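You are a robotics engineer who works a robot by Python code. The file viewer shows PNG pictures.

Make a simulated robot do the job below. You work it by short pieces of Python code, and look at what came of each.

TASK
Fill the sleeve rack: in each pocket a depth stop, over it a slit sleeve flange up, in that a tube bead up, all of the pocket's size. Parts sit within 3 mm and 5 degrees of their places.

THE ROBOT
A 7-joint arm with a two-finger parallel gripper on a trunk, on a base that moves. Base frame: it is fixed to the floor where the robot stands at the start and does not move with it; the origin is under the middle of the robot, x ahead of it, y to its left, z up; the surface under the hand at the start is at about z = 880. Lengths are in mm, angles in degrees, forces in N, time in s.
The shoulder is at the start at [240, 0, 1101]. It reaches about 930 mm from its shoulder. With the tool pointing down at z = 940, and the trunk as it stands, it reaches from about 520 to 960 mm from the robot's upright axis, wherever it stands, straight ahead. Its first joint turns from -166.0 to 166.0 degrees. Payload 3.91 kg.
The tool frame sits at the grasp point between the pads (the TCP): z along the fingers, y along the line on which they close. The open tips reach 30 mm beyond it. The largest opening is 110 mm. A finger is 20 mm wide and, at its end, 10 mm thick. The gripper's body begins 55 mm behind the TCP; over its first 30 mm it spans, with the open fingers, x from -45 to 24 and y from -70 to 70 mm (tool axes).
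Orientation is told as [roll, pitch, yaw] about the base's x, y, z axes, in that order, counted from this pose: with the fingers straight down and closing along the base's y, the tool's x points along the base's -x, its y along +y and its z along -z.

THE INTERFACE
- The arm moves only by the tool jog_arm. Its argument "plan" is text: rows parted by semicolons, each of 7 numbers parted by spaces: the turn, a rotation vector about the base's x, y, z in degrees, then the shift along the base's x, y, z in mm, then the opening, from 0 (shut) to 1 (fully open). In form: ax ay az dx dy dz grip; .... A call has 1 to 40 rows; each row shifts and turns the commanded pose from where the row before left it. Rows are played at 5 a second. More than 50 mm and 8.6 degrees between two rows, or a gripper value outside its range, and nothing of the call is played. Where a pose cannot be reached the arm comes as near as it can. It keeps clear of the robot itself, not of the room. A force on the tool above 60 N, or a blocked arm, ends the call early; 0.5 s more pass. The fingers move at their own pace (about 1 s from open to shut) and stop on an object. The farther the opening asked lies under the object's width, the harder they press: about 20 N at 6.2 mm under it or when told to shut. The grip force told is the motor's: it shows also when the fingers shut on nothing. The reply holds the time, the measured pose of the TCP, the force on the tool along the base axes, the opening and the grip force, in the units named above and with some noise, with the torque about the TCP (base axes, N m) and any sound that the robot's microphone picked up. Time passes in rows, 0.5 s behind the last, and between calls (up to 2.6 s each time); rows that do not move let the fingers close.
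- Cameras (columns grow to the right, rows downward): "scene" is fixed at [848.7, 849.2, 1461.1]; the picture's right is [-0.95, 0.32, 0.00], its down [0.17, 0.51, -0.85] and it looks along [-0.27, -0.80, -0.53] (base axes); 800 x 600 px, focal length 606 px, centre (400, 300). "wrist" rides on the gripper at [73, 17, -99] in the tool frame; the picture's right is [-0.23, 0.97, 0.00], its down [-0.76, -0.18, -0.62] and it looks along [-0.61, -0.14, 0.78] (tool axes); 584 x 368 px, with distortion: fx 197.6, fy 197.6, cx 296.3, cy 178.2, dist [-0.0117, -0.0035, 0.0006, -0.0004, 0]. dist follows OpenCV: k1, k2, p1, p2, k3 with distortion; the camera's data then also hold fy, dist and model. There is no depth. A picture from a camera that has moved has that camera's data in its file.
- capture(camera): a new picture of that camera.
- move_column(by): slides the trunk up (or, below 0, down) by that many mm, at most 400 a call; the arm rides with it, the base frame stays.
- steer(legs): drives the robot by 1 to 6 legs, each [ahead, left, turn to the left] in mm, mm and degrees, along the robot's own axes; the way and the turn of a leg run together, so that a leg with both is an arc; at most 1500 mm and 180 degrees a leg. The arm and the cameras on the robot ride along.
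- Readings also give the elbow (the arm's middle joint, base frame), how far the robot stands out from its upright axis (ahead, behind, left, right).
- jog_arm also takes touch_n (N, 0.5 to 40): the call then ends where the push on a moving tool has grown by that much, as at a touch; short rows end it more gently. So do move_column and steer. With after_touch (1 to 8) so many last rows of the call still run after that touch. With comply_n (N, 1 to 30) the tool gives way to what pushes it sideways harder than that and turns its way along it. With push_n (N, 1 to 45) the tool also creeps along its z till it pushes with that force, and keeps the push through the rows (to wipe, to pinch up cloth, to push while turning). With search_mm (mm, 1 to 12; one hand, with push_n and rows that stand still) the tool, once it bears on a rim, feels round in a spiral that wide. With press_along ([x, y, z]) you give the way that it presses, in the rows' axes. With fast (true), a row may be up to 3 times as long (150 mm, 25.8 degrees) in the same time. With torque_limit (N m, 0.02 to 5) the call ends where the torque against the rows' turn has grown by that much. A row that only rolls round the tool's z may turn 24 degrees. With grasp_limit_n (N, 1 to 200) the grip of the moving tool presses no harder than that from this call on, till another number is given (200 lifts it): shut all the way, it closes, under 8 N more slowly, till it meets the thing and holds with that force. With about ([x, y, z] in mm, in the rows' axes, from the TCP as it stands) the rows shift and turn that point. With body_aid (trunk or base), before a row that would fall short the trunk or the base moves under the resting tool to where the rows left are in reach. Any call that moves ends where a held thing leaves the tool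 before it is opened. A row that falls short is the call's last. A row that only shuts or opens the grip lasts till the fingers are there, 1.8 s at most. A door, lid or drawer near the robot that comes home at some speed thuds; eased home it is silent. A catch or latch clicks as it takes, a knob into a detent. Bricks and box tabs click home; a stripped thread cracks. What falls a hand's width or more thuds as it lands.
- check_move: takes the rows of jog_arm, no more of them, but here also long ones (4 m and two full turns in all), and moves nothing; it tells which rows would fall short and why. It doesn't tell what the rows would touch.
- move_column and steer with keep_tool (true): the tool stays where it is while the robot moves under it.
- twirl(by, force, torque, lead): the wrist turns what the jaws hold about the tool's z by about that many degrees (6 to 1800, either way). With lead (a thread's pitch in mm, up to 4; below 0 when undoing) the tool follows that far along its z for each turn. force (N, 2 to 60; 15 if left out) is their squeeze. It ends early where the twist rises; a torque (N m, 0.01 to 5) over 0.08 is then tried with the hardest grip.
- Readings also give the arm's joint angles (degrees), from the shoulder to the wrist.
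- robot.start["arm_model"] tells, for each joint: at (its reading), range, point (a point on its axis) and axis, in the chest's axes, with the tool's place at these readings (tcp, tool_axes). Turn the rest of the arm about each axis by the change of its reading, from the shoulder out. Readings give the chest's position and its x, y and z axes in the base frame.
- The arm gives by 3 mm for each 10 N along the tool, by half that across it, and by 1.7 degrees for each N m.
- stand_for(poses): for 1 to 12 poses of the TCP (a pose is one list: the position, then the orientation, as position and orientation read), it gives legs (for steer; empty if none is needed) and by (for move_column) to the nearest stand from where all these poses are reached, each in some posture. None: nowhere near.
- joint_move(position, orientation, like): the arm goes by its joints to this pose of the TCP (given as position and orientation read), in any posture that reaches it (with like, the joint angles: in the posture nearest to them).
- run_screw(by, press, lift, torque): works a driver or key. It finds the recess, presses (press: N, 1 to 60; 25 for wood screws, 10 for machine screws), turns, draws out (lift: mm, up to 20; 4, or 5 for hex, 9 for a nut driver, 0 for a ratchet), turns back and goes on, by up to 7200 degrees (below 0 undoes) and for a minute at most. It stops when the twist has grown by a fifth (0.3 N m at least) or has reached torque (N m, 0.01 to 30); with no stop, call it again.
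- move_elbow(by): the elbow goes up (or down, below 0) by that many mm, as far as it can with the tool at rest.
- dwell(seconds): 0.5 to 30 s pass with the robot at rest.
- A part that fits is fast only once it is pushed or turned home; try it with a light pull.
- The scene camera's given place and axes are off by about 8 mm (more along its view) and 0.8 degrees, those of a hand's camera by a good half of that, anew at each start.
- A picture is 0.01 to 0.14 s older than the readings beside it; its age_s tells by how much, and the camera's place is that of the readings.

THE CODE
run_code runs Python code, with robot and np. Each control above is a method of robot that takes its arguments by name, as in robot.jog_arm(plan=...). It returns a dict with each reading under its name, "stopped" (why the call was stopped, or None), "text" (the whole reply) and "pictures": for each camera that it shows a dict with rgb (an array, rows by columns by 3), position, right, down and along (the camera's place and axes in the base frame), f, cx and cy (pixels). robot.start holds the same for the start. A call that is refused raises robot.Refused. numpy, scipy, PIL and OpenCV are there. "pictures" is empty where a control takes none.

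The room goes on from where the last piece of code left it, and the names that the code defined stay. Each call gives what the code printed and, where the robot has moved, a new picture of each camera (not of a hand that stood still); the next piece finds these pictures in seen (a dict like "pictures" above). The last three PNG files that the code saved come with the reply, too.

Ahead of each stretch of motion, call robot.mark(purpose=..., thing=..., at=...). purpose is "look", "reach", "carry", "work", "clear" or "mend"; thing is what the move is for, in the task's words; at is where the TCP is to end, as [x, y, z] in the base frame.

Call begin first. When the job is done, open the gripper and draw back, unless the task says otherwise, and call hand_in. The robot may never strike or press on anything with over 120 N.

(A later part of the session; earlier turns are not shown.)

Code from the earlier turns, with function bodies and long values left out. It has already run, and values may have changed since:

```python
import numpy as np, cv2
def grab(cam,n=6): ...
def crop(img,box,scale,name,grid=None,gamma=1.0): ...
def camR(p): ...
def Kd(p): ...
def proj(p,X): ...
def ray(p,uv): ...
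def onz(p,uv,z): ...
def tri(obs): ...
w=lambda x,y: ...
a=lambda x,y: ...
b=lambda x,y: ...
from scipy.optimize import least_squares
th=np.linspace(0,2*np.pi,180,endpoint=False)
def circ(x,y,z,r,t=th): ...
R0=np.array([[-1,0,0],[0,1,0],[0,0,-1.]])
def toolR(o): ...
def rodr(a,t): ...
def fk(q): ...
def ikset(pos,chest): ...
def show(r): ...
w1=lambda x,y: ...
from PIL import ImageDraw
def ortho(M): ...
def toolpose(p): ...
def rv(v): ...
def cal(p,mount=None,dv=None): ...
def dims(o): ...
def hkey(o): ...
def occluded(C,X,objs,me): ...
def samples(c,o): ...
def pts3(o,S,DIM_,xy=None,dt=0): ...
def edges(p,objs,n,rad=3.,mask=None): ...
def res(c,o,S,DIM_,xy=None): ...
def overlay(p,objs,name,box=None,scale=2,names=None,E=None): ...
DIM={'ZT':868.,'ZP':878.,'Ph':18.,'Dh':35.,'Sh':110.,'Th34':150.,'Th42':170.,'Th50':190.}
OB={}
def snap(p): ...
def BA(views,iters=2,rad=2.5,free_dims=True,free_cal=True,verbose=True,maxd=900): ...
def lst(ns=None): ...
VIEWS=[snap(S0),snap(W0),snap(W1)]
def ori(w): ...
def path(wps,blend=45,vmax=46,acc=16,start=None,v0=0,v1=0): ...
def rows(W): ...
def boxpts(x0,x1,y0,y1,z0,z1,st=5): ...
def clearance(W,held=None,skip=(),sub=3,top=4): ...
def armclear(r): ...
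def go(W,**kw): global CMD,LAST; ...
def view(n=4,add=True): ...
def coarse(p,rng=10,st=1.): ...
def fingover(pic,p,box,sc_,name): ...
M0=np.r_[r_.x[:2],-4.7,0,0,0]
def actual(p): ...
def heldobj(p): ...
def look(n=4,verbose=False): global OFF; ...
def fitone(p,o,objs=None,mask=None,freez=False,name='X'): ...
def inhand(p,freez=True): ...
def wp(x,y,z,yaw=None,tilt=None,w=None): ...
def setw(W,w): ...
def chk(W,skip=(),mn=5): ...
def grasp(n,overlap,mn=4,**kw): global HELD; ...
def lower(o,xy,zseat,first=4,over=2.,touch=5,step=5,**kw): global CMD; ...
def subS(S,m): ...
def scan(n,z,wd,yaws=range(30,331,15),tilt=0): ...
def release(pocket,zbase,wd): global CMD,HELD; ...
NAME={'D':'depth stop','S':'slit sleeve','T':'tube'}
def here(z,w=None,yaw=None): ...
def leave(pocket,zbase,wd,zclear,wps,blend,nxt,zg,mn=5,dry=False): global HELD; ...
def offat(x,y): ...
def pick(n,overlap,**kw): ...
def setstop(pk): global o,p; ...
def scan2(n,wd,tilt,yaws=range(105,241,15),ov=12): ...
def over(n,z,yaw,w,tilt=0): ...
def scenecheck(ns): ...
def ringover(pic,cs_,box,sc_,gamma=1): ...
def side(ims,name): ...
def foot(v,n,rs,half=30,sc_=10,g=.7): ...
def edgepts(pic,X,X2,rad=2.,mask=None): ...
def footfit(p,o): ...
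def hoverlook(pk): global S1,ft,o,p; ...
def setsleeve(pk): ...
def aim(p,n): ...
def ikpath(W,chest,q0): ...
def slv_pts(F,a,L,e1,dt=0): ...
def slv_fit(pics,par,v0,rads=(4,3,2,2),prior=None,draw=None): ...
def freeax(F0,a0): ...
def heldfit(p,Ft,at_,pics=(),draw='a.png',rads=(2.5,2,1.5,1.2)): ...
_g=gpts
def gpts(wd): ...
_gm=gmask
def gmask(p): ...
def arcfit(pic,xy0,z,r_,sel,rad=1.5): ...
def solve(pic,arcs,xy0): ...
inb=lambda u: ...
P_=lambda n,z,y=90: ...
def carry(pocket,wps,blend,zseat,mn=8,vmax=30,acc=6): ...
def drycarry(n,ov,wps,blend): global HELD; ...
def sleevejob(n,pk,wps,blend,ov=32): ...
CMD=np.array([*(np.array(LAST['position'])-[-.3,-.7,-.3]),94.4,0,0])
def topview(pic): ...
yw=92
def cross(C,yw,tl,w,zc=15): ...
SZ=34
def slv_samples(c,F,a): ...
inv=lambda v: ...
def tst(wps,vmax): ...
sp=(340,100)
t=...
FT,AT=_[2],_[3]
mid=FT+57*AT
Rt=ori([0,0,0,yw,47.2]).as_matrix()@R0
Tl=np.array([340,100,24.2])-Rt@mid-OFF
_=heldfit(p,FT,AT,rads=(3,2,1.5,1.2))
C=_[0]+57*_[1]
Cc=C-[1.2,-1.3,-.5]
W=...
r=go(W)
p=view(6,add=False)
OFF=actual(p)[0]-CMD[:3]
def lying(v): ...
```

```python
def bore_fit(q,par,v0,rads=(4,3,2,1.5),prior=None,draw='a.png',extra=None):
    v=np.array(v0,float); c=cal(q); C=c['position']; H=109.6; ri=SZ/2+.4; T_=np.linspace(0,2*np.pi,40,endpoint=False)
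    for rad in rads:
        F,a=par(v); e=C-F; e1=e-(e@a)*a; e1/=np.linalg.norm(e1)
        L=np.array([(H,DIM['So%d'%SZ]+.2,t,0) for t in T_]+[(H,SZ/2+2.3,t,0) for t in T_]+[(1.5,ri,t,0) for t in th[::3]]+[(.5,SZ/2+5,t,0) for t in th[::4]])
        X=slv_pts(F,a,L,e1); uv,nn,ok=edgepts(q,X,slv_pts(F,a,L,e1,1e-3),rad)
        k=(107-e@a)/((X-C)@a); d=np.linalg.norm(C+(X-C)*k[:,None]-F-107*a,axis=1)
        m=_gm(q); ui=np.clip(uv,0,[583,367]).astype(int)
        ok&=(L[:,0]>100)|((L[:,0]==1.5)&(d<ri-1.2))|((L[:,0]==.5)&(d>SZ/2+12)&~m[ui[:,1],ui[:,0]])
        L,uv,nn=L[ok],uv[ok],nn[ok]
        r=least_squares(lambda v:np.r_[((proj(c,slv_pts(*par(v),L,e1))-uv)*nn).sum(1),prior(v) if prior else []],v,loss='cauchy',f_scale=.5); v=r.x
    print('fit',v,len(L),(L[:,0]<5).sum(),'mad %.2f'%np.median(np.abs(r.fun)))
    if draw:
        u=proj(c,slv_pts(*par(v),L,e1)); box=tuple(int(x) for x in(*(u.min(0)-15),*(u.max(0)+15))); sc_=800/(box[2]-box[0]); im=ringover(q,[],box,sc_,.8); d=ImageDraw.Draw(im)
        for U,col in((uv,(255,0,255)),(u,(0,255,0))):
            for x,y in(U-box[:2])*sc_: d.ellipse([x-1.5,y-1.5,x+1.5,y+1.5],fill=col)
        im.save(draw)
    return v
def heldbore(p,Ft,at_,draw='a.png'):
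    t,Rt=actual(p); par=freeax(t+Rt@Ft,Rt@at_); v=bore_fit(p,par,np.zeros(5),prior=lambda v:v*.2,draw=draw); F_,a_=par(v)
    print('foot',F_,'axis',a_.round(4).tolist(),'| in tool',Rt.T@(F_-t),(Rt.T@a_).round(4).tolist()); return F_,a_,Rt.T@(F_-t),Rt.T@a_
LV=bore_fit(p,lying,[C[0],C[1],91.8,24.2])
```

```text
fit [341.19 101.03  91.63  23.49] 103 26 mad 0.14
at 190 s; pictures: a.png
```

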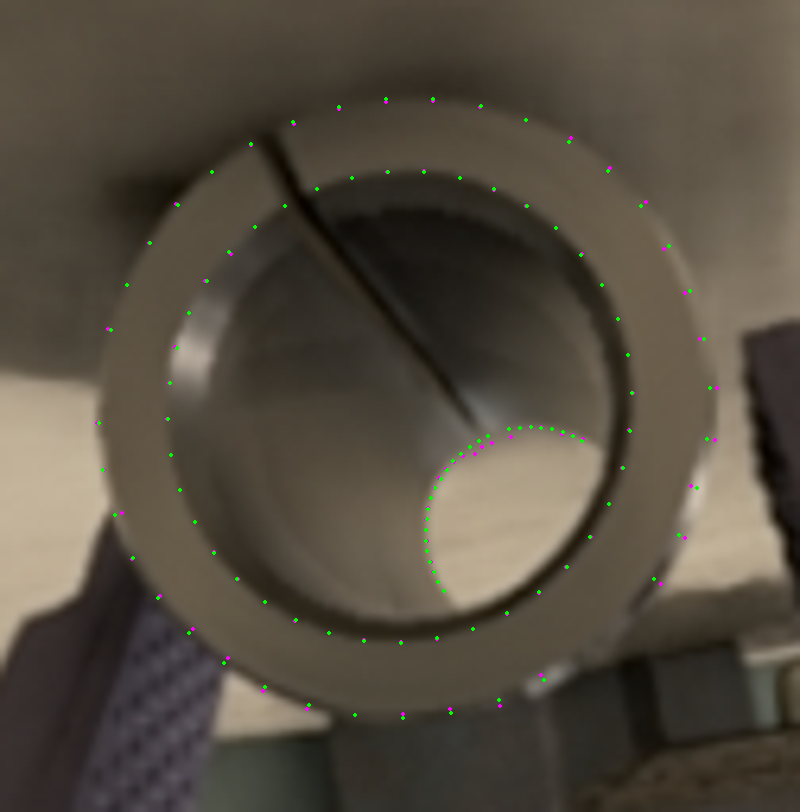

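```python
LV[1]-=.5; LV[3]=23.8; F,aa=lying(LV); Cg=F+58*aa; yg=CMD[3]-.6
e=cross(Cg,91.6,-48,60); T=np.array(e[:3])
W=path([wp(*T,yaw=yg,w=60)],vmax=6,acc=6); chk(W); r=go(setw(W,0)); assert not r['stopped'] and 41<r['grip_width']<46
Rt=ori(e).as_matrix()@R0; FT=Rt.T@(F-T); AT=Rt.T@aa; print(FT,AT)
for wps in([[345,90,150,yg,-25,0],[380,100,330,yg,40,0]],[[345,90,200,yg,-25,0],[380,100,380,yg,40,0]]):
    W=path(wps,blend=50,vmax=32,acc=6); t=robot.check_move(plan=rows(W))['text']; print(t[:100])
    if t.startswith('every'): break
assert t.startswith('every')
W2=path(wps+[[405,108,585,yg,40,0]],blend=50,vmax=32,acc=6); t2=robot.check_move(plan=rows(W2))['text']; print(t2[:150],len(W2))
r=go(W2 if t2.startswith('every') else W); print(r['joint angles']); assert not r['stopped']
p=view(6,add=False); p['dv']=np.zeros(6); OFF=actual(p)[0]-CMD[:3]; _=heldbore(p,FT,AT)
```

```text
3 rows [('wall/', 638.2, 0.0)] every row is in reach
t 191.9 cmd [341.21  90.57  34.75  91.4  -48.  ] err [ 1.99 -1.77 -0.55] [0.5, -47.9, 91.3] F [1.0, -0.4, -0.3] T [0.16, -0.02, 0.0] w 43.7 19.9 | elbow [215.9, 121.8, 452.4] chest z 649.8 arm (276, 'R2')  {"joints allow a turn about the tool's z of": [160.0, -50.0]}
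[-37.23   0.03  59.47] [ 0.64 -0.   -0.77]
every row is in reach
every row is in reach 30
t 198.1 cmd [405.  108.  585.   91.4  40. ] err [ 1.  -1.8 -1.1] [0.3, 40.0, 91.2] F [0.4, 1.1, -4.0] T [0.05, 0.02, 0.01] w 43.7 20.2 | elbow [60.0, 323.8, 666.6] chest z 647.4 arm (220, 'SD')  {"joints allow a turn about the tool's z of": [120.0, -120.0]}
[-76.7, 92.2, 78.5, 95.6, 49.5, 86.0, 66.9]
campose [ 1.37 -2.37 -1.27] [ 0.4  40.03 91.26]
fit [-0.08 -0.61 -0.55  0.06 -0.18] 111 31 mad 0.17
foot [405.88  95.39 513.78] axis [0.0059, 0.0047, 1.0] | in tool [-36.98   0.16  60.4 ] [0.6395, -0.0013, -0.7688]
at 198 s; pictures: scene, wrist, a.png
```

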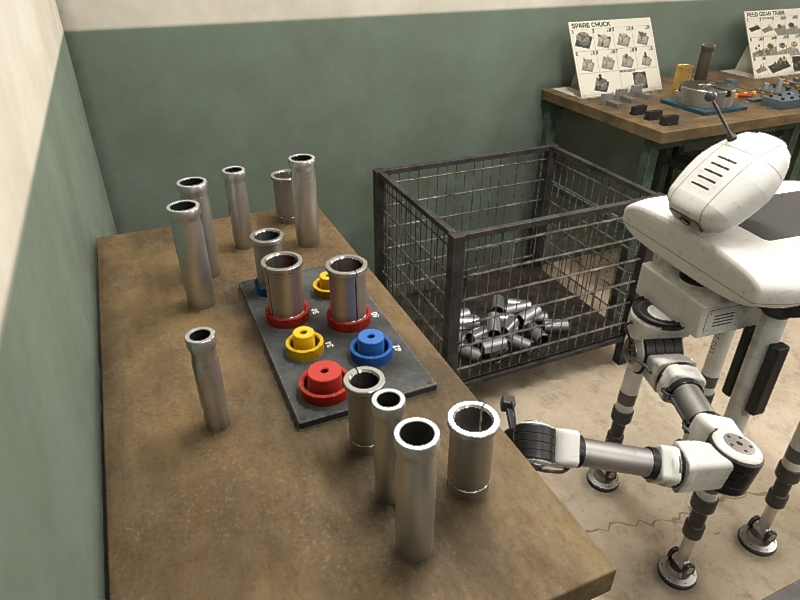

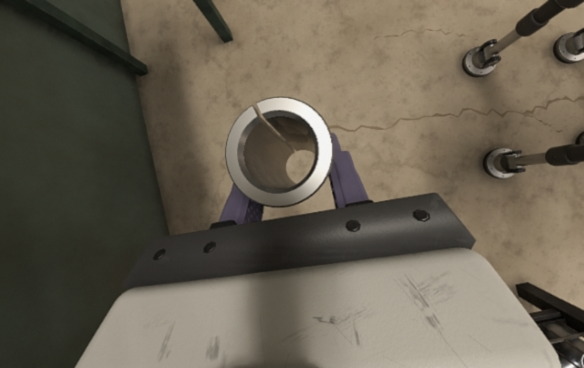

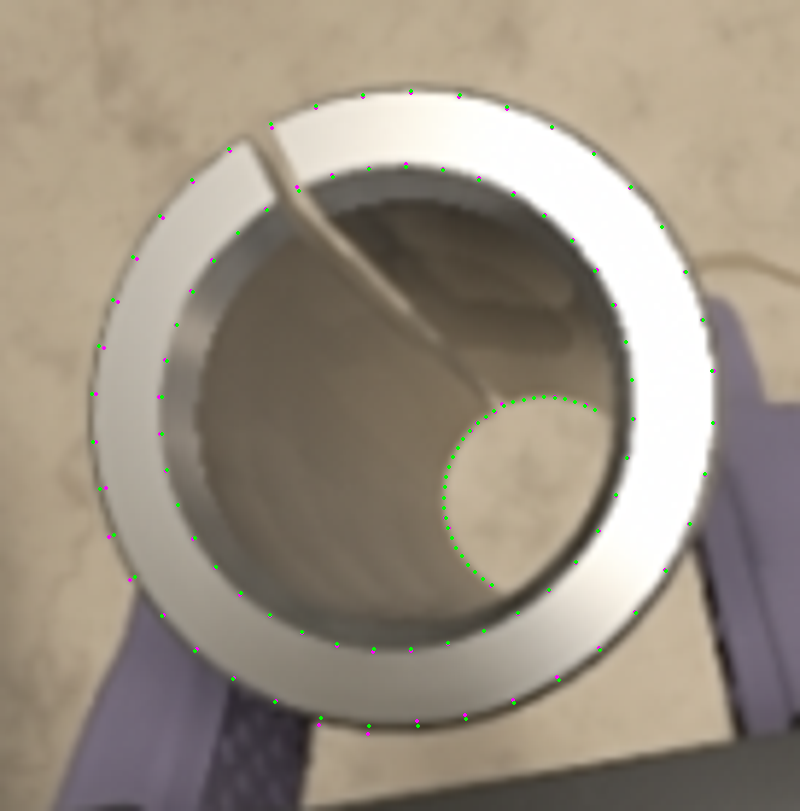

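```python
FT,AT=_[2],_[3]
def mkHP(FT,AT,rb,rf,H=110):
    b1=np.cross(AT,[0,1,0]); b1/=np.linalg.norm(b1); b2=np.cross(AT,b1); tt=th[::6,None]
    return np.vstack([FT+s*AT+r_*(np.cos(tt)*b1+np.sin(tt)*b2) for s,r_ in[(s,rb) for s in range(0,H-9,10)]+[(H-6,rf),(H,rf)]])
HP=mkHP(FT,AT,22.5,26)
def gpts(wd):
    d=_g(wd if HP is None else SZ+10)
    if HP is not None: d['held']=HP
    return d
robot.mark(purpose='mend',thing='slit sleeve 34',at=[739.,83.,961.])
r=robot.move_column(by=400); show(r); assert not r['stopped'] and r['grip_width']>40
r=robot.move_column(by=114); show(r); assert not r['stopped'] and r['grip_width']>40 and r['position'][2]>1090
s0=np.r_[r['position'],CMD[3:]]; s1=s0.copy(); s1[0]+=331; c_=clearance(np.array([s0,s1]),sub=30); print(c_); assert c_[0][1]>20
r=robot.steer(legs=[[331,0,0]]); LAST=r; print(r['text']); assert not r['stopped']
CMD[:3]=np.array(r['position'])+[0,1,.7]; CMD[3]=r['orientation'][2]
p=look(6); overlay(p,p['objs'],'b.png',None,2); _=heldbore(p,FT,AT)
```

```text
{'t': 203.2, 'position': [406.9, 106.1, 984.8], 'orientation': [0.4, 40.2, 91.3], 'force': [0.3, -0.1, -4.9], 'torque': [0.03, -0.01, 0.02], 'grip_width': 43.7, 'finger_force': 20.6, 'joint angles': [-76.8, 92.6, 79.1, 95.5, 48.8, 85.5, 67.4], 'elbow': [60.1, 324.2, 1069.9], 'chest position': [-156.6, -17.6, 1047.9]}
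{'t': 205.0, 'position': [405.1, 106.8, 1096.2], 'orientation': [0.4, 40.3, 91.3], 'force': [0.3, -0.1, -4.8], 'torque': [0.06, -0.02, 0.01], 'grip_width': 43.7, 'finger_force': 20.2, 'joint angles': [-76.9, 92.7, 79.3, 95.6, 48.7, 85.3, 67.5], 'elbow': [56.8, 322.3, 1185.8], 'chest position': [-156.1, -17.6, 1162.7]}
[('SG/held', 38.9, 0.7), ('SE/held', 78.4, 1.0), ('SG/fing', 82.7, 0.8), ('b2/held', 100.1, 0.7)]
t: 207.7
position: [733.7, 106.2, 1097.4]
orientation: [0.4, 40.2, 91.3]
force: [-1.8, -0.3, -4.2]
torque: [0.03, 0.01, 0.01]
grip_width: 43.7
finger_force: 20.1
joint angles: [-76.9, 92.8, 79.3, 95.6, 48.6, 85.4, 67.5]
elbow: [388.1, 324.4, 1187.7]
trunk travel left (down, up): [-678.0, 5.0]
robot x, y, heading: [32.9, -20.4, -0.1]
stands out: [758.0, 340.0, 402.0, 340.0]
chest position: [173.1, -18.2, 1163.1]
chest axes: [[1.0, -0.0014, -0.0001], [0.0014, 1.0, 0.0], [0.0001, 0.0, 1.0]]
campose [ 1.79 -1.91  0.26] [ 0.39 40.27 91.18]
off [ 0.95 -0.8  -0.75] rpy [ 0.41 40.19 91.29] dv [ 0.05  0.65 -0.53  0.05  0.01  0.04] n 300 mad 0.25 mount [ 3.92  2.45 -5.14 -0.36 -0.01 -0.43]
fit [-0.13  0.27  0.35 -0.08 -0.07] 110 30 mad 0.24
foot [ 734.07   95.92 1027.69] axis [0.0085, 0.0079, 0.9999] | in tool [-36.96   0.39  59.97] [0.6393, -0.0032, -0.7689]
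at 208 s; pictures: scene, wrist, b.png, a.png
```

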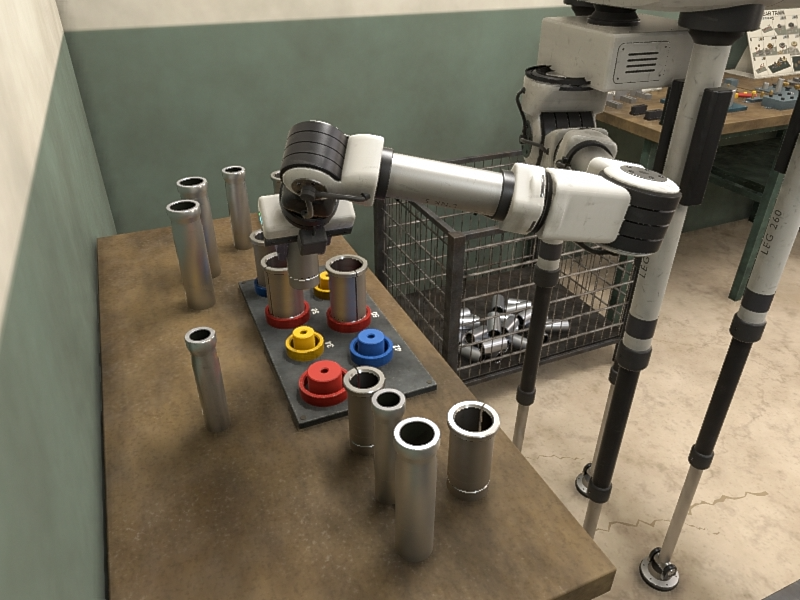

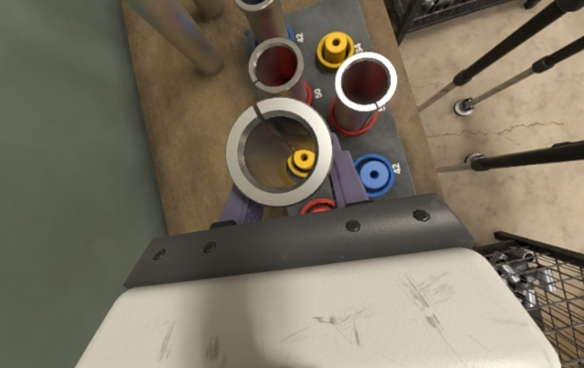

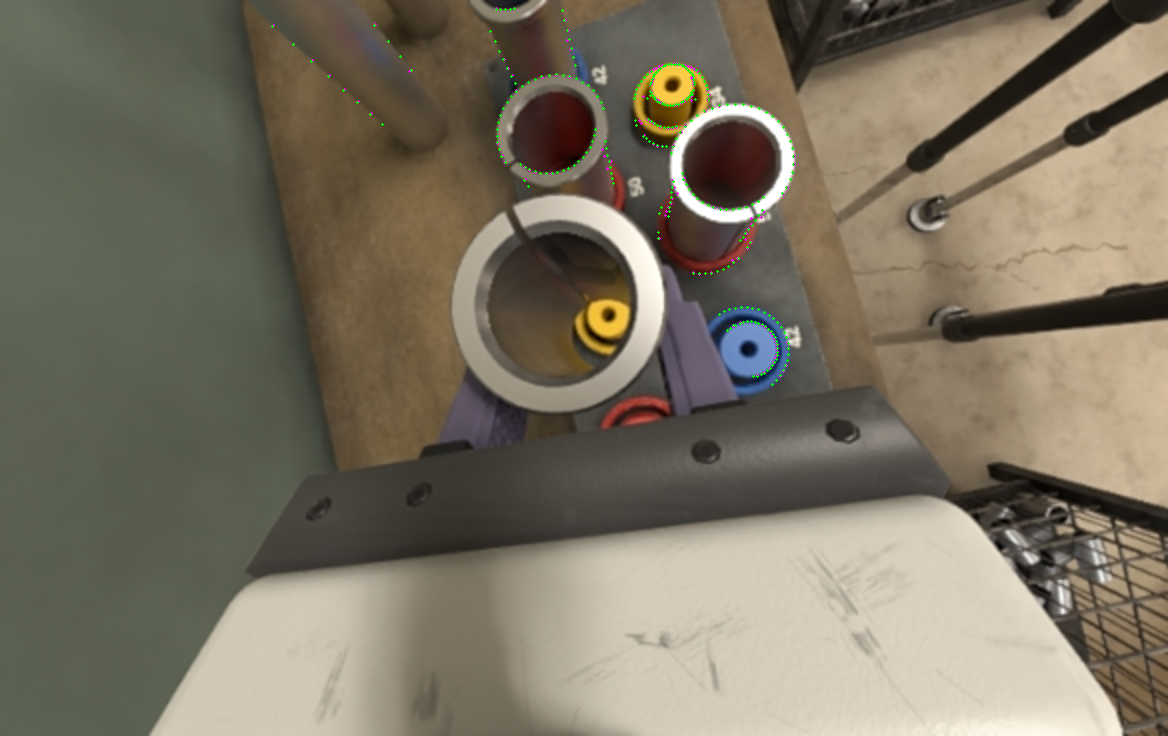

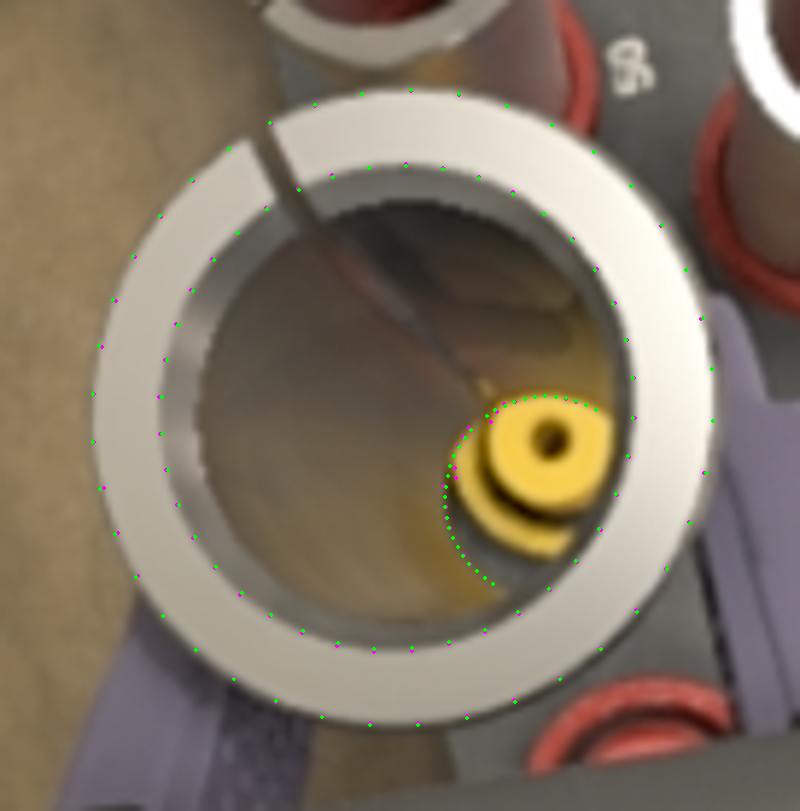

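```python
FT,AT=(FT+_[2])/2,_[3]
def tiltpose(pk,zfoot,yw,tl):
    Rt=ori([0,0,0,yw,tl]).as_matrix()@R0; return [*(np.r_[OB[pk]['xy'],zfoot]-Rt@FT-OFF),yw,tl,0]
def holefit(p,pk):
    z=DIM['ZP']+35; xy=OB[pk]['xy'].copy(); F_,a_=_[0],_[1]; C=cal(p)['position']
    def vis(r_):
        X=circ(*xy,z-1,r_); ok=np.ones(len(X),bool)
        for s in(1.5,107):
            k=(s-(C-F_)@a_)/((X-C)@a_); ok&=np.linalg.norm(C+(X-C)*k[:,None]-F_-s*a_,axis=1)<SZ/2-.8
        return ok
    if vis(5.2).sum()<60: return None
    for rad in(2.5,1.5): xy,n,m=solve(p,[arcfit(p,xy,z-1,5.2,lambda u:vis(5.2),rad)],xy)
    return xy,n,m
W=path([tiltpose('Y2',985,CMD[3],39.55),tiltpose('Y2',938,CMD[3],39.55)],blend=20,vmax=24,acc=7); chk(W); print(clearance(tiltpose('Y2',890,CMD[3],39.55),skip=('y2','Y2')))
r=go(W); assert not r['stopped']
p=look(6); _=heldbore(p,FT,AT); print(OB['Y2']['xy'],holefit(p,'Y2'))
S1=grab('scene',4); ringover(S1,[(_[0][:2],_[0][2],22,(0,255,0))],(260,260,360,370),8).save('c.png')
```

```text
8 rows [('y2/held', 13.0, 8.0), ('Y2/held', 29.1, 8.0), ('SG/fing', 37.1, 6.7), ('SE/held', 50.3, 7.3)] every row is in reach
[('SG/fing', 37.1, 0.0), ('R3/held', 44.4, 0.0), ('R2/held', 45.9, 0.0), ('R1/held', 46.0, 0.0)]
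t 209.5 cmd [ 738.31   82.63 1008.7    91.3    39.55] err [ 1.39 -2.13 -1.8 ] [0.2, 39.7, 91.2] F [0.3, 0.0, -5.1] T [0.0, 0.04, 0.0] w 43.7 19.9 | elbow [391.9, 320.5, 1143.8] chest z 1163.0 arm (175, 'SB')  {"joints allow a turn about the tool's z of": [110.0, -270.0]}
campose [ 2.65 -3.03 -0.87] [ 0.21 39.71 91.  ]
off [ 1.48 -1.44 -1.06] rpy [ 0.23 39.66 91.1 ] dv [-0.54  1.14  0.28  0.04  0.02 -0.01] n 206 mad 0.13 mount [ 3.94  2.46 -5.56 -0.36 -0.01 -0.43]
fit [-0.66  0.61  0.65 -0.64 -0.11] 107 29 mad 0.24
foot [738.19  72.07 938.38] axis [0.0169, -0.0054, 0.9998] | in tool [-37.21   1.53  59.13] [0.6425, -0.0137, -0.7662]
[739.23  71.96] (array([739.86,  71.72]), 132, np.float64(0.11))
at 210 s; pictures: scene, wrist, a.png, c.png
```

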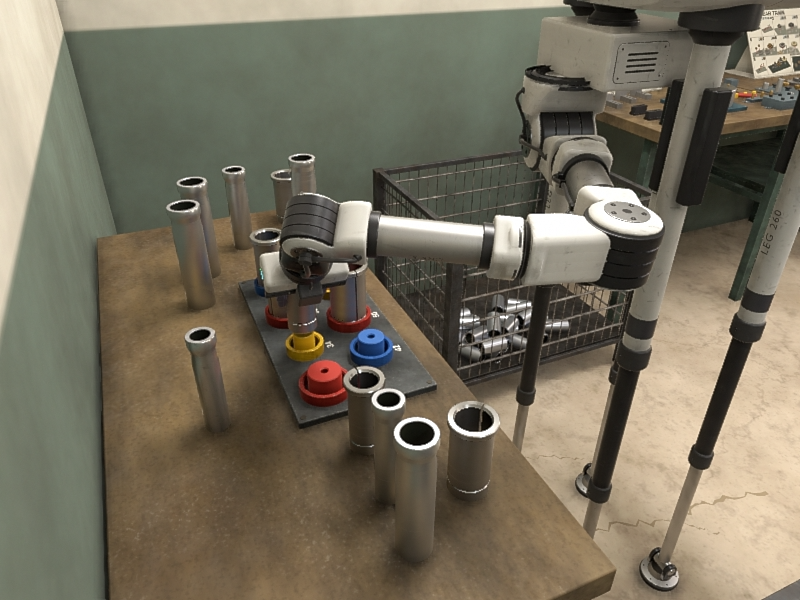

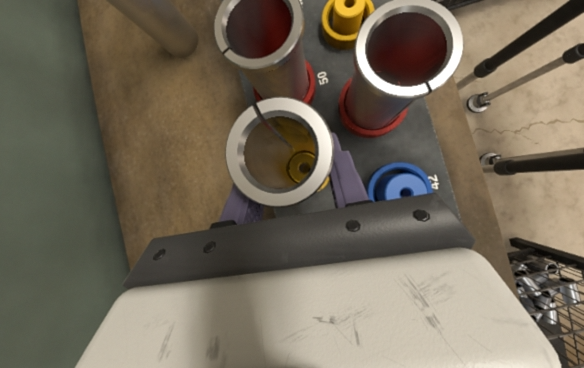

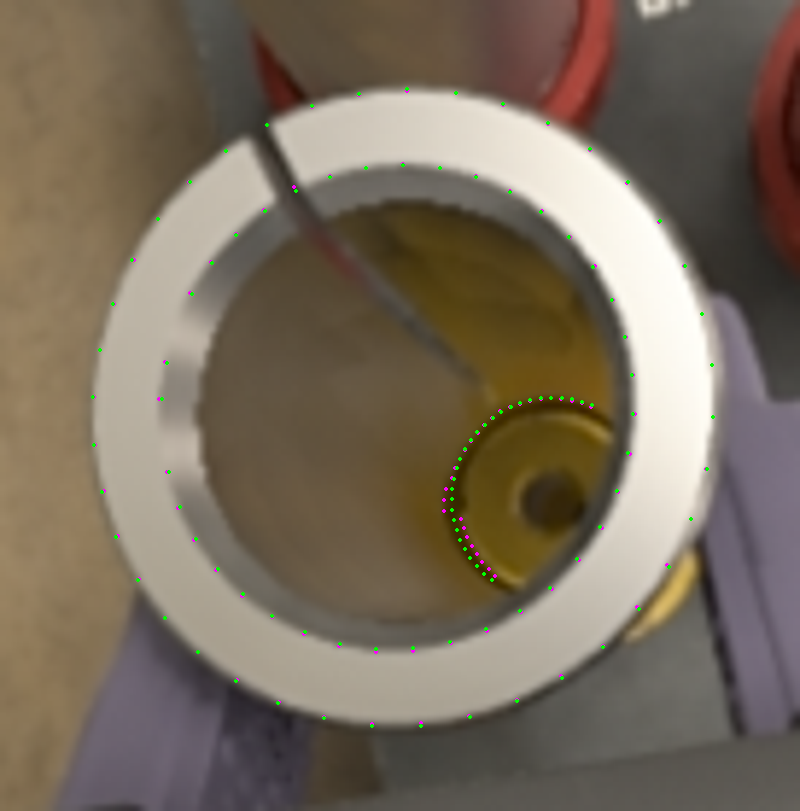

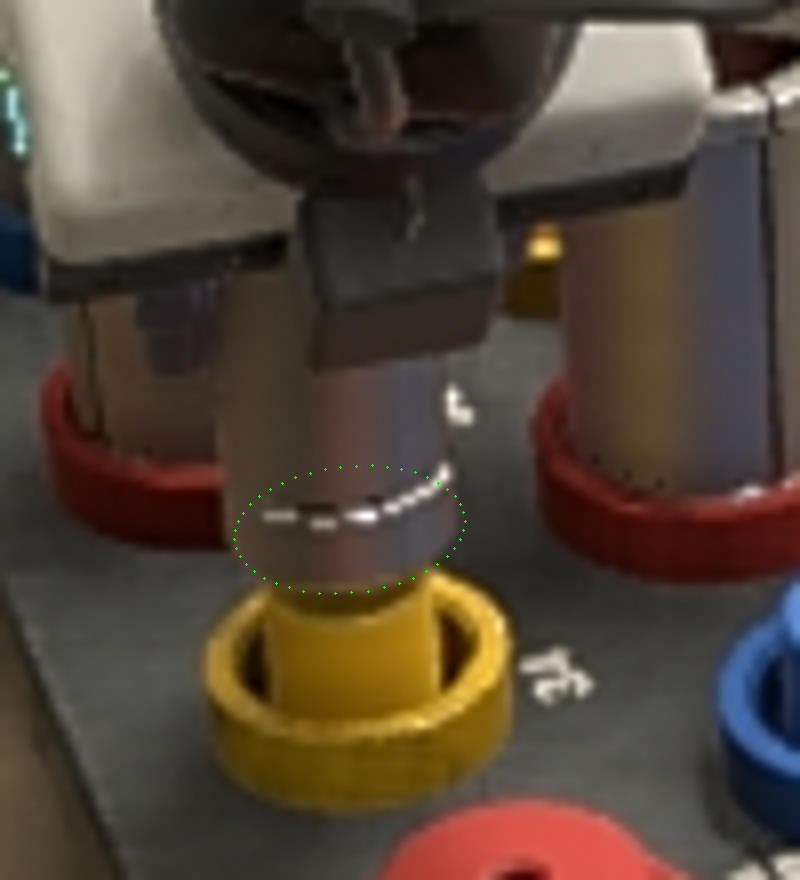

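```python
t,Rt=actual(p); F_=t+Rt@FT; print(F_)
r=lower(dict(xy=F_[:2],base=F_[2]),[739.7,71.8],DIM['ZP'],step=4.5,touch=14,over=4)
S1=scenecheck(['SG']); ringover(S1,[(OB['Y2']['xy'],DIM['ZP']+15,22,(0,255,0))],(260,260,360,370),7).save('c.png')
```

```text
[739.46  71.23 937.72]
shift [0.24 0.57]
t 212.2 cmd [738.55  83.2  959.65  91.3   39.55] err [ 1.35 -1.9   0.25] [0.1, 39.8, 91.1] F [-1.4, -2.2, -0.2] T [0.0, -0.04, 0.0] w 43.7 20.4 | elbow [390.9, 323.0, 1118.4] chest z 1163.2 arm (132, 'SB')  {"joints allow a turn about the tool's z of": [110.0, -280.0]}
above seat -2.7
SG height over seat -1.4, side 0.2, n 27 mad 0.83
at 212 s; pictures: scene, wrist, c.png
```

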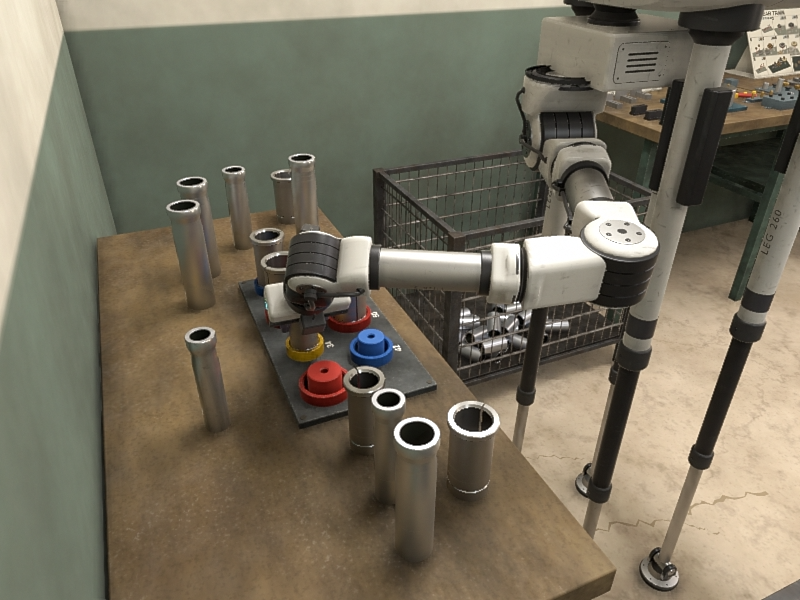

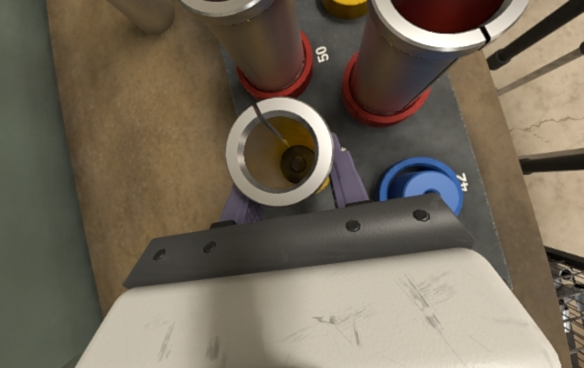

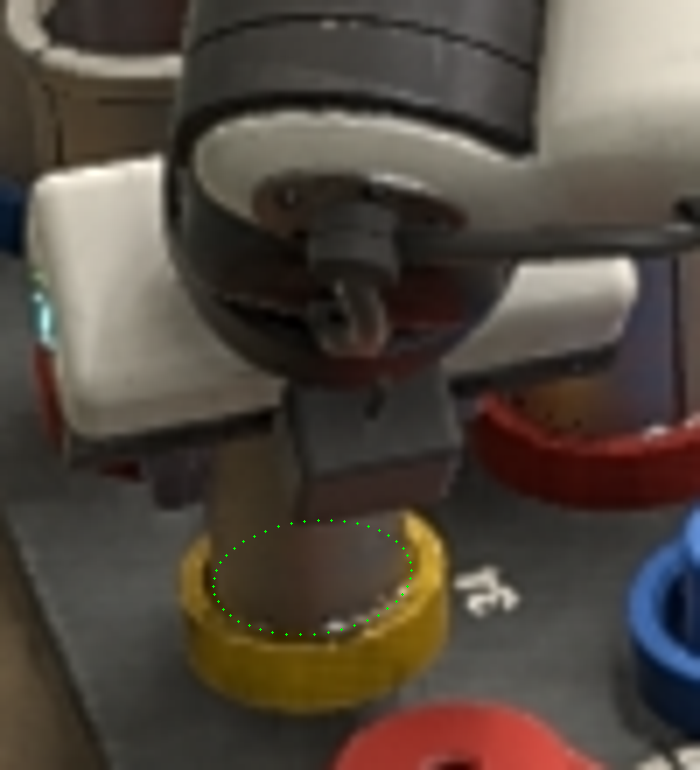

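```python
MSD=[1.2,.8,.03]; M0[2]=-4.6; BA(VIEWS,2,verbose=2)
HP=None; OB['SC']=dict(kind='S',size=34,xy=OB['Y2']['xy'].copy(),base='ZP',placed='Y2')
ch=np.array(LAST['chest position']); q0=LAST['joint angles']
def tscan(n,zb,tl,yaws,skip=()):
    wd=OB[n]['size']+34
    for y in yaws:
        e=cross([*OB[n]['xy'],zb+58],y,tl,wd,14); h=cross([*OB[n]['xy'],zb+58],y,tl,wd,90)
        c=clearance(np.array([h,e]),skip=(n,)+skip)[0]
        W=path([[*h[:2],1100,*h[3:]],e],vmax=90,acc=90); Q=ikpath(W,ch,q0)
        print(n,y,tl,c[:2],Q[-1].round(0),armclear({'joint angles':Q[-1,:7],'chest position':ch}))
tscan('SB',880,36,(150,170,190,210)); tscan('Y1',891.5,36,(160,180,200,220),('y1',))
tscan('SD',880,36,(100,120,140)); tscan('B2',891.5,36,(100,120,140),('b2','SD'))
tscan('SF',880,36,(130,150,170,190,210)); tscan('R3',891.5,36,(70,90,110,130),('r2','SB'))
```

```text
mount [ 3.93  2.5  -4.61 -0.35 -0.01 -0.43] [0.19 0.19 0.03 0.02 0.02 0.03] scene [-4.05  5.76  1.48 -0.72  0.01  0.25]
{'ZT': 879.9, 'ZP': 891.8, 'Ph': 17.2, 'Dh': 34.3, 'Sh': 109.3, 'Th34': 148.9, 'Th42': 168.9, 'Th50': 188.9, 'Po34': 29.3, 'Pi34': 23.6, 'Do34': 16.2, 'So34': 25.2, 'Si34': 19.0, 'Sb34': 22.0, 'To34': 18.2, 'Ti34': 12.6, 'Tb34': 16.9, 'Po42': 33.3, 'Pi42': 27.6, 'Do42': 20.2, 'So42': 29.1, 'Si42': 23.1, 'Sb42': 25.9, 'To42': 22.2, 'Ti42': 16.7, 'Tb42': 20.9, 'Po50': 37.3, 'Pi50': 31.6, 'Do50': 24.2, 'So50': 33.2, 'Si50': 26.8, 'Sb50': 30.0, 'To50': 26.1, 'Ti50': 20.7, 'Tb50': 24.9} sdZT 0.18
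[ 0.09  0.77 -0.68  0.06  0.01  0.04] 299 mad 0.23
[-0.53  1.59  0.13  0.06  0.02 -0.03] 206 mad 0.13
SB 150 36 ('TA/body', -0.4) [-103.   88.   96.  106.   74.   53.   33.    0.  228.  340. 1150.] (127, 'SD')
SB 170 36 ('TA/body', 11.4) [-104.   95.  101.  115.   90.   42.   -1.    0.  220.  339. 1191.] (139, 'SD')
SB 190 36 ('TA/fing', 21.3) [-102.   98.  103.  121.  112.   45.  -40.    0.  231.  338. 1208.] (162, 'SD')
SB 210 36 ('TA/fing', 24.6) [ -97.  100.  103.  124.  125.   57.  -71.    0.  261.  339. 1217.] (163, 'SB')
Y1 160 36 ('SG/body', 3.4) [ -67.   89.   98.  147.  130.   70.  -67.    0.  447.  299. 1154.] (156, 'SG')
Y1 180 36 ('SG/fing', 20.0) [ -57.   88.   97.  147.  133.   88.  -91.    0.  496.  266. 1145.] (162, 'SG')
Y1 200 36 ('SG/fing', 23.3) [ -46.  100.  101.  143.  124.   93. -120.    0.  546.  212. 1221.] (176, 'SG')
Y1 220 36 ('SG/fing', 26.3) [ -37.  105.  103.  136.  113.   98. -140.    0.  574.  165. 1246.] (163, 'TD')
SD 100 36 ('TB/body', 20.2) [ -97.   83.   89.   73.   62.   98.  102.    0.  264.  341. 1123.] (128, 'TB')
SD 120 36 ('TB/body', 30.9) [-105.   83.   89.   83.   62.   85.   84.    0.  216.  336. 1119.] (156, 'TB')
SD 140 36 ('TB/fing', 36.3) [-112.   83.   91.   93.   65.   72.   64.    0.  172.  327. 1122.] (161, 'SD')
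B2 100 36 ('SC/fing', 32.5) [ -96.   84.   92.  117.   64.   73.   63.    0.  273.  342. 1125.] (152, 'SB')
B2 120 36 ('R3/fing', 30.4) [-102.   87.   94.  125.   71.   60.   43.    0.  235.  341. 1142.] (176, 'SB')
B2 140 36 ('SG/fing', 29.5) [-105.   92.   98.  134.   85.   48.   15.    0.  214.  338. 1173.] (206, 'SB')
SF 130 36 ('TD/body', -8.1) [  -5.   98.  103.  109.  121.   57.  -67.    0.  632.  -20. 1205.] (66, 'TD')
SF 150 36 ('TD/fing', 26.0) [   1.   97.  102.  108.  124.   72.  -88.    0.  631.  -57. 1198.] (84, 'TD')
SF 170 36 ('TD/fing', 47.7) [   7.   95.  101.  102.  123.   86. -104.    0.  625.  -98. 1185.] (91, 'TD')
SF 190 36 ('TD/fing', 53.8) [  14.   91.   98.   93.  121.   98. -117.    0.  615. -137. 1166.] (88, 'TD')
SF 210 36 ('TD/fing', 58.1) [  20.   91.   99.   82.  114.  105. -130.    0.  599. -175. 1167.] (89, 'TD')
R3 70 36 ('B2/fing', 49.6) [ -73.   84.   89.   81.   60.   97.   99.    0.  412.  314. 1129.] (114, 'TA')
R3 90 36 ('b2/fing', 39.2) [ -80.   84.   89.   90.   60.   85.   82.    0.  369.  329. 1126.] (110, 'TA')
R3 110 36 ('B2/fing', 31.9) [ -87.   85.   91.   99.   64.   72.   63.    0.  326.  338. 1131.] (116, 'TA')
R3 130 36 ('B2/fing', 30.4) [ -93.   88.   94.  109.   71.   58.   41.    0.  292.  343. 1149.] (136, 'TA')
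at 212 s; pictures: none, as the robot has not moved
```

```python
src7=r'''
TL=36; SC_=58; ZC=14
def tcross(n,yw,zc,w=None):
    f=offat(0,0); return cross(np.r_[OB[n]['xy'],DIM['ZT']+SC_]-f,yw,TL,OB[n]['size']+36 if w is None else w,zc)
def armcheck(W,mn=85):
    ch=np.array(LAST['chest position']); Q=ikpath(W,ch,LAST['joint angles']); a=min(armclear({'joint angles':q[:7],'chest position':ch}) for q in Q); print('arm',a,Q[-1].round(0)); assert a[0]>=mn,'arm'
def tleave(size,wps,blend,nxt,at,mn=6,back=70):
    up=ori(CMD).apply([0,0,1.]); s0=CMD.copy(); s0[5]=size+34
    Wc=np.vstack([CMD,s0,path([[*(CMD[:3]+back*up),*s0[3:]]],start=s0,acc=16)[1:]]); W=path(wps,blend=blend,start=Wc[-1])
    A=np.vstack([Wc[1:],W[1:]]); chk(A,mn=mn); armcheck(A)
    robot.mark(purpose='clear',thing='slit sleeve %d'%size,at=[float(v) for v in Wc[-1,:3]]); r=go(Wc); assert not r['stopped']
    robot.mark(purpose='reach',thing=NAME[OB[nxt]['kind']]+' %d'%OB[nxt]['size'],at=[float(v) for v in at]); r=go(W); assert not r['stopped']
def tpick(n):
    global FT,AT,HP,SZ,TH_
    o=OB[n]; SZ=o['size']; F=np.r_[o['xy'],DIM['ZT']]; T=np.array(cross(F+[0,0,SC_],CMD[3],CMD[4],0,ZC)[:3])
    W=path([wp(*T,w=SZ+30)],vmax=24,acc=9); chk(W,mn=4); r=go(setw(W,0)); assert not r['stopped'] and SZ+7<r['grip_width']<SZ+12
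    Rt=toolR(r['orientation']); FT=Rt.T@(F-T); FT[1]=0; AT=Rt.T@[0,0,1.]; AT[1]=0; HP=mkHP(FT,AT,SZ/2+5.5,SZ/2+9); OB[n]=dict(o,held=True,xy=np.array([5000.,5000.])); TH_=n
def tcarry(pk,wps,blend,mn=10):
    global p,_,S1
    assert OB[pk]['size']==SZ
    W=path(wps,blend=blend,vmax=30,acc=6); chk(W,mn=mn); armcheck(W)
    robot.mark(purpose='carry',thing='slit sleeve %d'%SZ,at=[float(v) for v in tiltpose(pk,DIM['ZP'],*W[-1,3:5])[:3]])
    r=go(W); assert not r['stopped']
    p=look(6); _=heldbore(p,FT,AT); t,Rt=actual(p); print('by grasp',t+Rt@FT,FT,AT.round(4).tolist(),'pocket',OB[pk]['xy'],'hole',holefit(p,pk))
    S1=grab('scene',4); u=proj(cal(S1),_[0])[0].astype(int); ringover(S1,[(OB[pk]['xy'],_[0][2],SZ/2+5,(0,255,0))],(u[0]-40,u[1]-50,u[0]+40,u[1]+40),8).save('c.png')
def tbook(pk):
    global HP
    HP=None; OB[TH_]=dict(kind='S',size=SZ,xy=OB[pk]['xy'].copy(),base='ZP',placed=pk)
'''
exec(src7)
tleave(34,[[700,190,1075,140,TL,70],tcross('SB',208,135),tcross('SB',208,76)],[60,30],'SB',tcross('SB',208,ZC)[:3])
p=look(); aim(p,'SB'); overlay(p,p['objs'],'b.png',None,2); scenecheck(['SC']);
```

```text
22 rows [('SC/fing', 8.4, 0.0), ('SB/fing', 13.7, 22.0), ('SC/body', 14.6, 0.0), ('y2/fing', 17.5, 0.0)] every row is in reach
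arm (133, 'SB') [-103.  109.   99.  131.  116.   53.  -70.    0.  229.  322. 1277.]
t 215.2 cmd [ 737.54  127.76 1013.62   91.3    39.55] err [-0.94 -0.46 -1.12] [0.1, 39.7, 91.1] F [0.6, 0.3, -0.6] T [0.03, 0.02, -0.02] w 67.7 0.0 | elbow [381.7, 326.8, 1143.8] chest z 1163.1 arm (164, 'TA')  {"joints allow a turn about the tool's z of": [110.0, -280.0]}
t 219.1 cmd [660.33 266.63 999.9  208.    36.  ] err [ 2.37 -0.53 -1.7 ] [0.6, 36.3, -152.2] F [-0.6, 0.2, 0.4] T [-0.02, -0.03, 0.02] w 70.7 0.0 | elbow [218.9, 333.3, 1235.6] chest z 1163.1 arm (223, 'SB')  {"joints allow a turn about the tool's z of": [40.0, -160.0]}
campose [ 1.48 -1.63  0.34] [   0.57   36.32 -152.15]
off [ 0.9  -0.77 -1.54] rpy [   0.58   36.28 -152.15] dv [-1.03  0.31 -0.86 -0.01  0.03  0.02] n 340 mad 0.25 mount [ 3.86  2.35 -4.61 -0.35 -0.01 -0.43]
SB model [699.88 286.81] this view [699.77 286.84] 59 mad 0.13
SC height over seat -0.3, side -0.2, n 46 mad 0.11
at 219 s; pictures: scene, wrist, b.png
```

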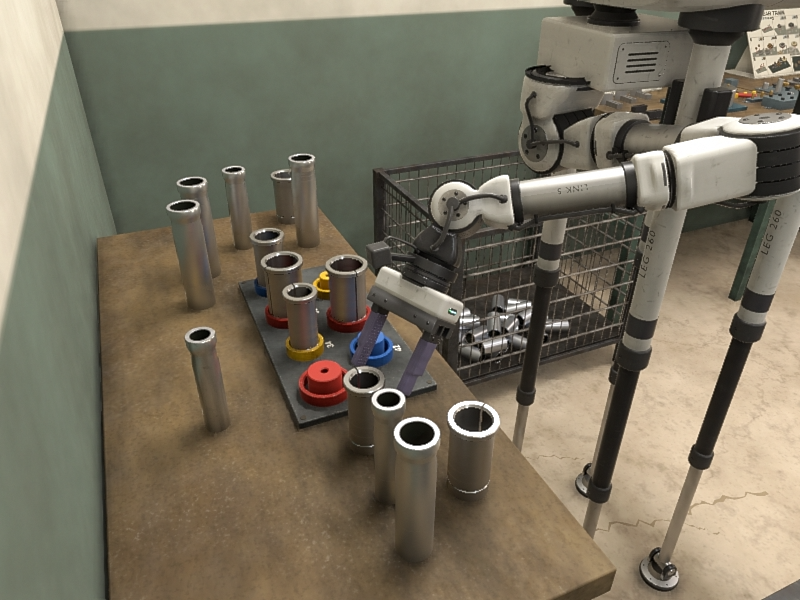

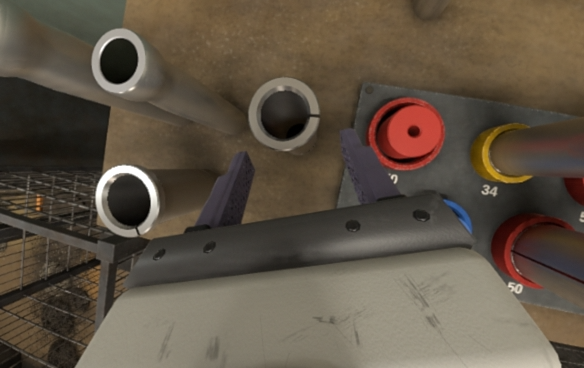

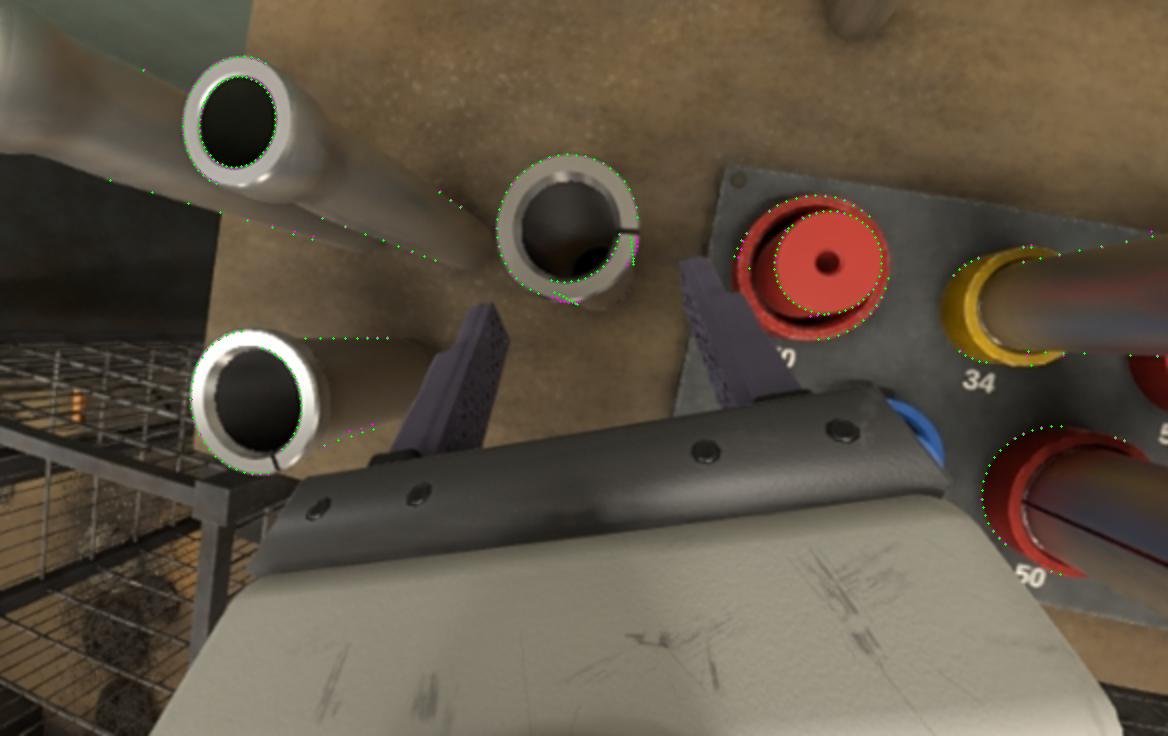

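```python
src7=src7.replace("def tpick(n):","def tpick(n,yw=None):").replace("o=OB[n]; SZ=o['size']; F=","yw=CMD[3] if yw is None else yw; o=OB[n]; SZ=o['size']; F=").replace("cross(F+[0,0,SC_],CMD[3],","cross(F+[0,0,SC_],yw,").replace("wp(*T,w=SZ+30)","wp(*T,yaw=yw,w=SZ+30)"); exec(src7)
e=tcross('SB',215,ZC); e2=cross([*OB['Y1']['xy'],890+58],215,TL,60,ZC)
tst([e,[*e[:2],1095,215,TL,60],[*e2[:2],1095,215,TL,60],e2],46)
tpick('SB',215)
tcarry('Y1',[here(1095),tiltpose('Y1',1026,215,TL),tiltpose('Y1',948,215,TL)],[50,30])
```

```text
18 every row is in reach
5 rows [('SB/fing', 5.6, 4.0), ('SB/body', 14.5, 5.0), ('TA/fing', 26.6, 5.0), ('R3/fing', 42.0, 4.3)] every row is in reach
t 221.6 cmd [692.14 282.88 950.79 215.    36.  ] err [ 0.66  0.72 -1.59] [0.2, 36.2, -145.3] F [0.7, -0.4, 0.5] T [0.08, 0.05, -0.02] w 43.6 20.2 | elbow [266.7, 339.4, 1203.4] chest z 1164.9 arm (162, 'SB')  {"joints allow a turn about the tool's z of": [60.0, -150.0]}
24 rows [('y1/held', 24.0, 24.0), ('SG/held', 25.8, 14.3), ('SC/held', 28.6, 13.7), ('SG/fing', 34.0, 24.0)] every row is in reach
arm (195, 'TA') [ -41.  119.   98.  139.  103.   88. -135.    0.  536.  162. 1336.]
t 223.8 cmd [ 654.88  -97.13 1018.9   215.     36.  ] err [ 31.02 306.53  75.8 ] [0.3, 36.4, -145.2] F [-0.5, -0.3, -0.5] T [0.03, 0.0, 0.04] w 0.0 16.1 | elbow [273.5, 322.4, 1276.4] chest z 1163.9 arm (282, 'SG') STOP stopped in row 10: the held thing left the tool; the commanded pose is now the measured one {"joints allow a turn about the tool's z of": [40.0, -110.0], 'stopped in row 10': 'the held thing left the tool; the commanded pose is now the measured one'}
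Traceback (most recent call last):
  File "code82", line 5, in <module>
    tcarry('Y1',[here(1095),tiltpose('Y1',1026,215,TL),tiltpose('Y1',948,215,TL)],[50,30])
    ~~~~~~^^^^^^^^^^^^^^^^^^^^^^^^^^^^^^^^^^^^^^^^^^^^^^^^^^^^^^^^^^^^^^^^^^^^^^^^^^^^^^^^
AssertionError
at 224 s; pictures: scene, wrist
```

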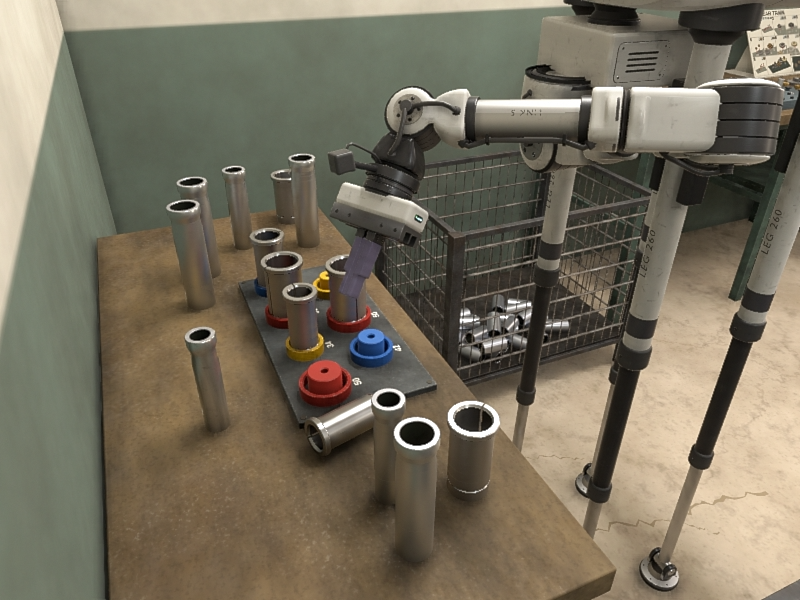

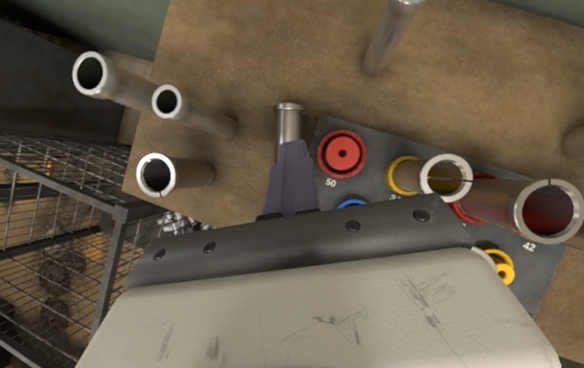

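```python
CMD=np.array([*(np.array(LAST['position'])-[.7,-.3,-1.]),215,36,0]); HP=None; print(LAST['text'])
p=look(8); VIEWS.pop(); S1=grab('scene',8); PH1=p
for n in['TA','TB','TC','SD']: print(n,OB[n]['xy'],fitone(p,OB[n],p['objs'],name=n)['xy'])
side([ringover(p,[],(250,85,340,165),8,.8),ringover(S1,[],(295,380,395,470),7,.8)],'b.png')
fl=onz(cal(S1),[(317,437)],906)[0]; fo=onz(cal(S1),[(372,411)],903)[0]; print(fl,fo)
d=fl-fo; yl=np.degrees(np.arctan2(-d[1],-d[0]))%360; Cm=fl-52*d/np.linalg.norm(d); print(yl,Cm)
m=np.zeros((600,800),bool); m[385:,370:]=True
LV=slv_fit([p,dict(S1,mask=m)],lambda v:lying(np.r_[v,DIM['ZT']+24.1]),[Cm[0],Cm[1],yl],rads=(3,2,1.5,1.2),draw='a.png')
```

```text
t: 223.8
position: [685.9, 209.4, 1094.7]
orientation: [0.3, 36.4, -145.2]
force: [-0.5, -0.3, -0.5]
torque: [0.03, 0.0, 0.04]
grip_width: 0.0
finger_force: 16.1
joint angles: [-95.6, 107.6, 80.9, 130.8, 106.3, 74.6, -77.0]
elbow: [273.5, 322.4, 1276.4]
joints allow a turn about the tool's z of: [40.0, -110.0]
trunk travel left (down, up): [-679.0, 4.0]
robot x, y, heading: [33.2, -20.4, -0.1]
stands out: [679.0, 340.0, 420.0, 340.0]
chest position: [172.1, -19.5, 1163.9]
chest axes: [[1.0, -0.0013, 0.0001], [0.0013, 1.0, 0.0001], [-0.0001, -0.0001, 1.0]]
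stopped in row 10: the held thing left the tool; the commanded pose is now the measured one
campose [ 0.99 -1.09  0.14] [   0.15   36.53 -145.3 ]
off [ 0.27 -0.6  -1.01] rpy [   0.2    36.47 -145.26] dv [-0.57  0.1  -0.58  0.02  0.01  0.01] n 461 mad 0.13 mount [ 3.82  2.28 -4.61 -0.34 -0.01 -0.43]
TA [696.64 376.25] [696.62 376.15]
TB [692.25 453.63] [692.27 453.65]
TC [883.52 187.4 ] [881.7  187.33]
SD [601.07 392.86] [601.08 393.11]
[763.63 281.57 906.  ] [682.19 253.28 903.  ]
199.15451861702857 [714.54 264.52 904.19]
fit [715.02 263.8  201.27] [15, 53] mad 0.31
at 224 s; pictures: b.png, a.png
```

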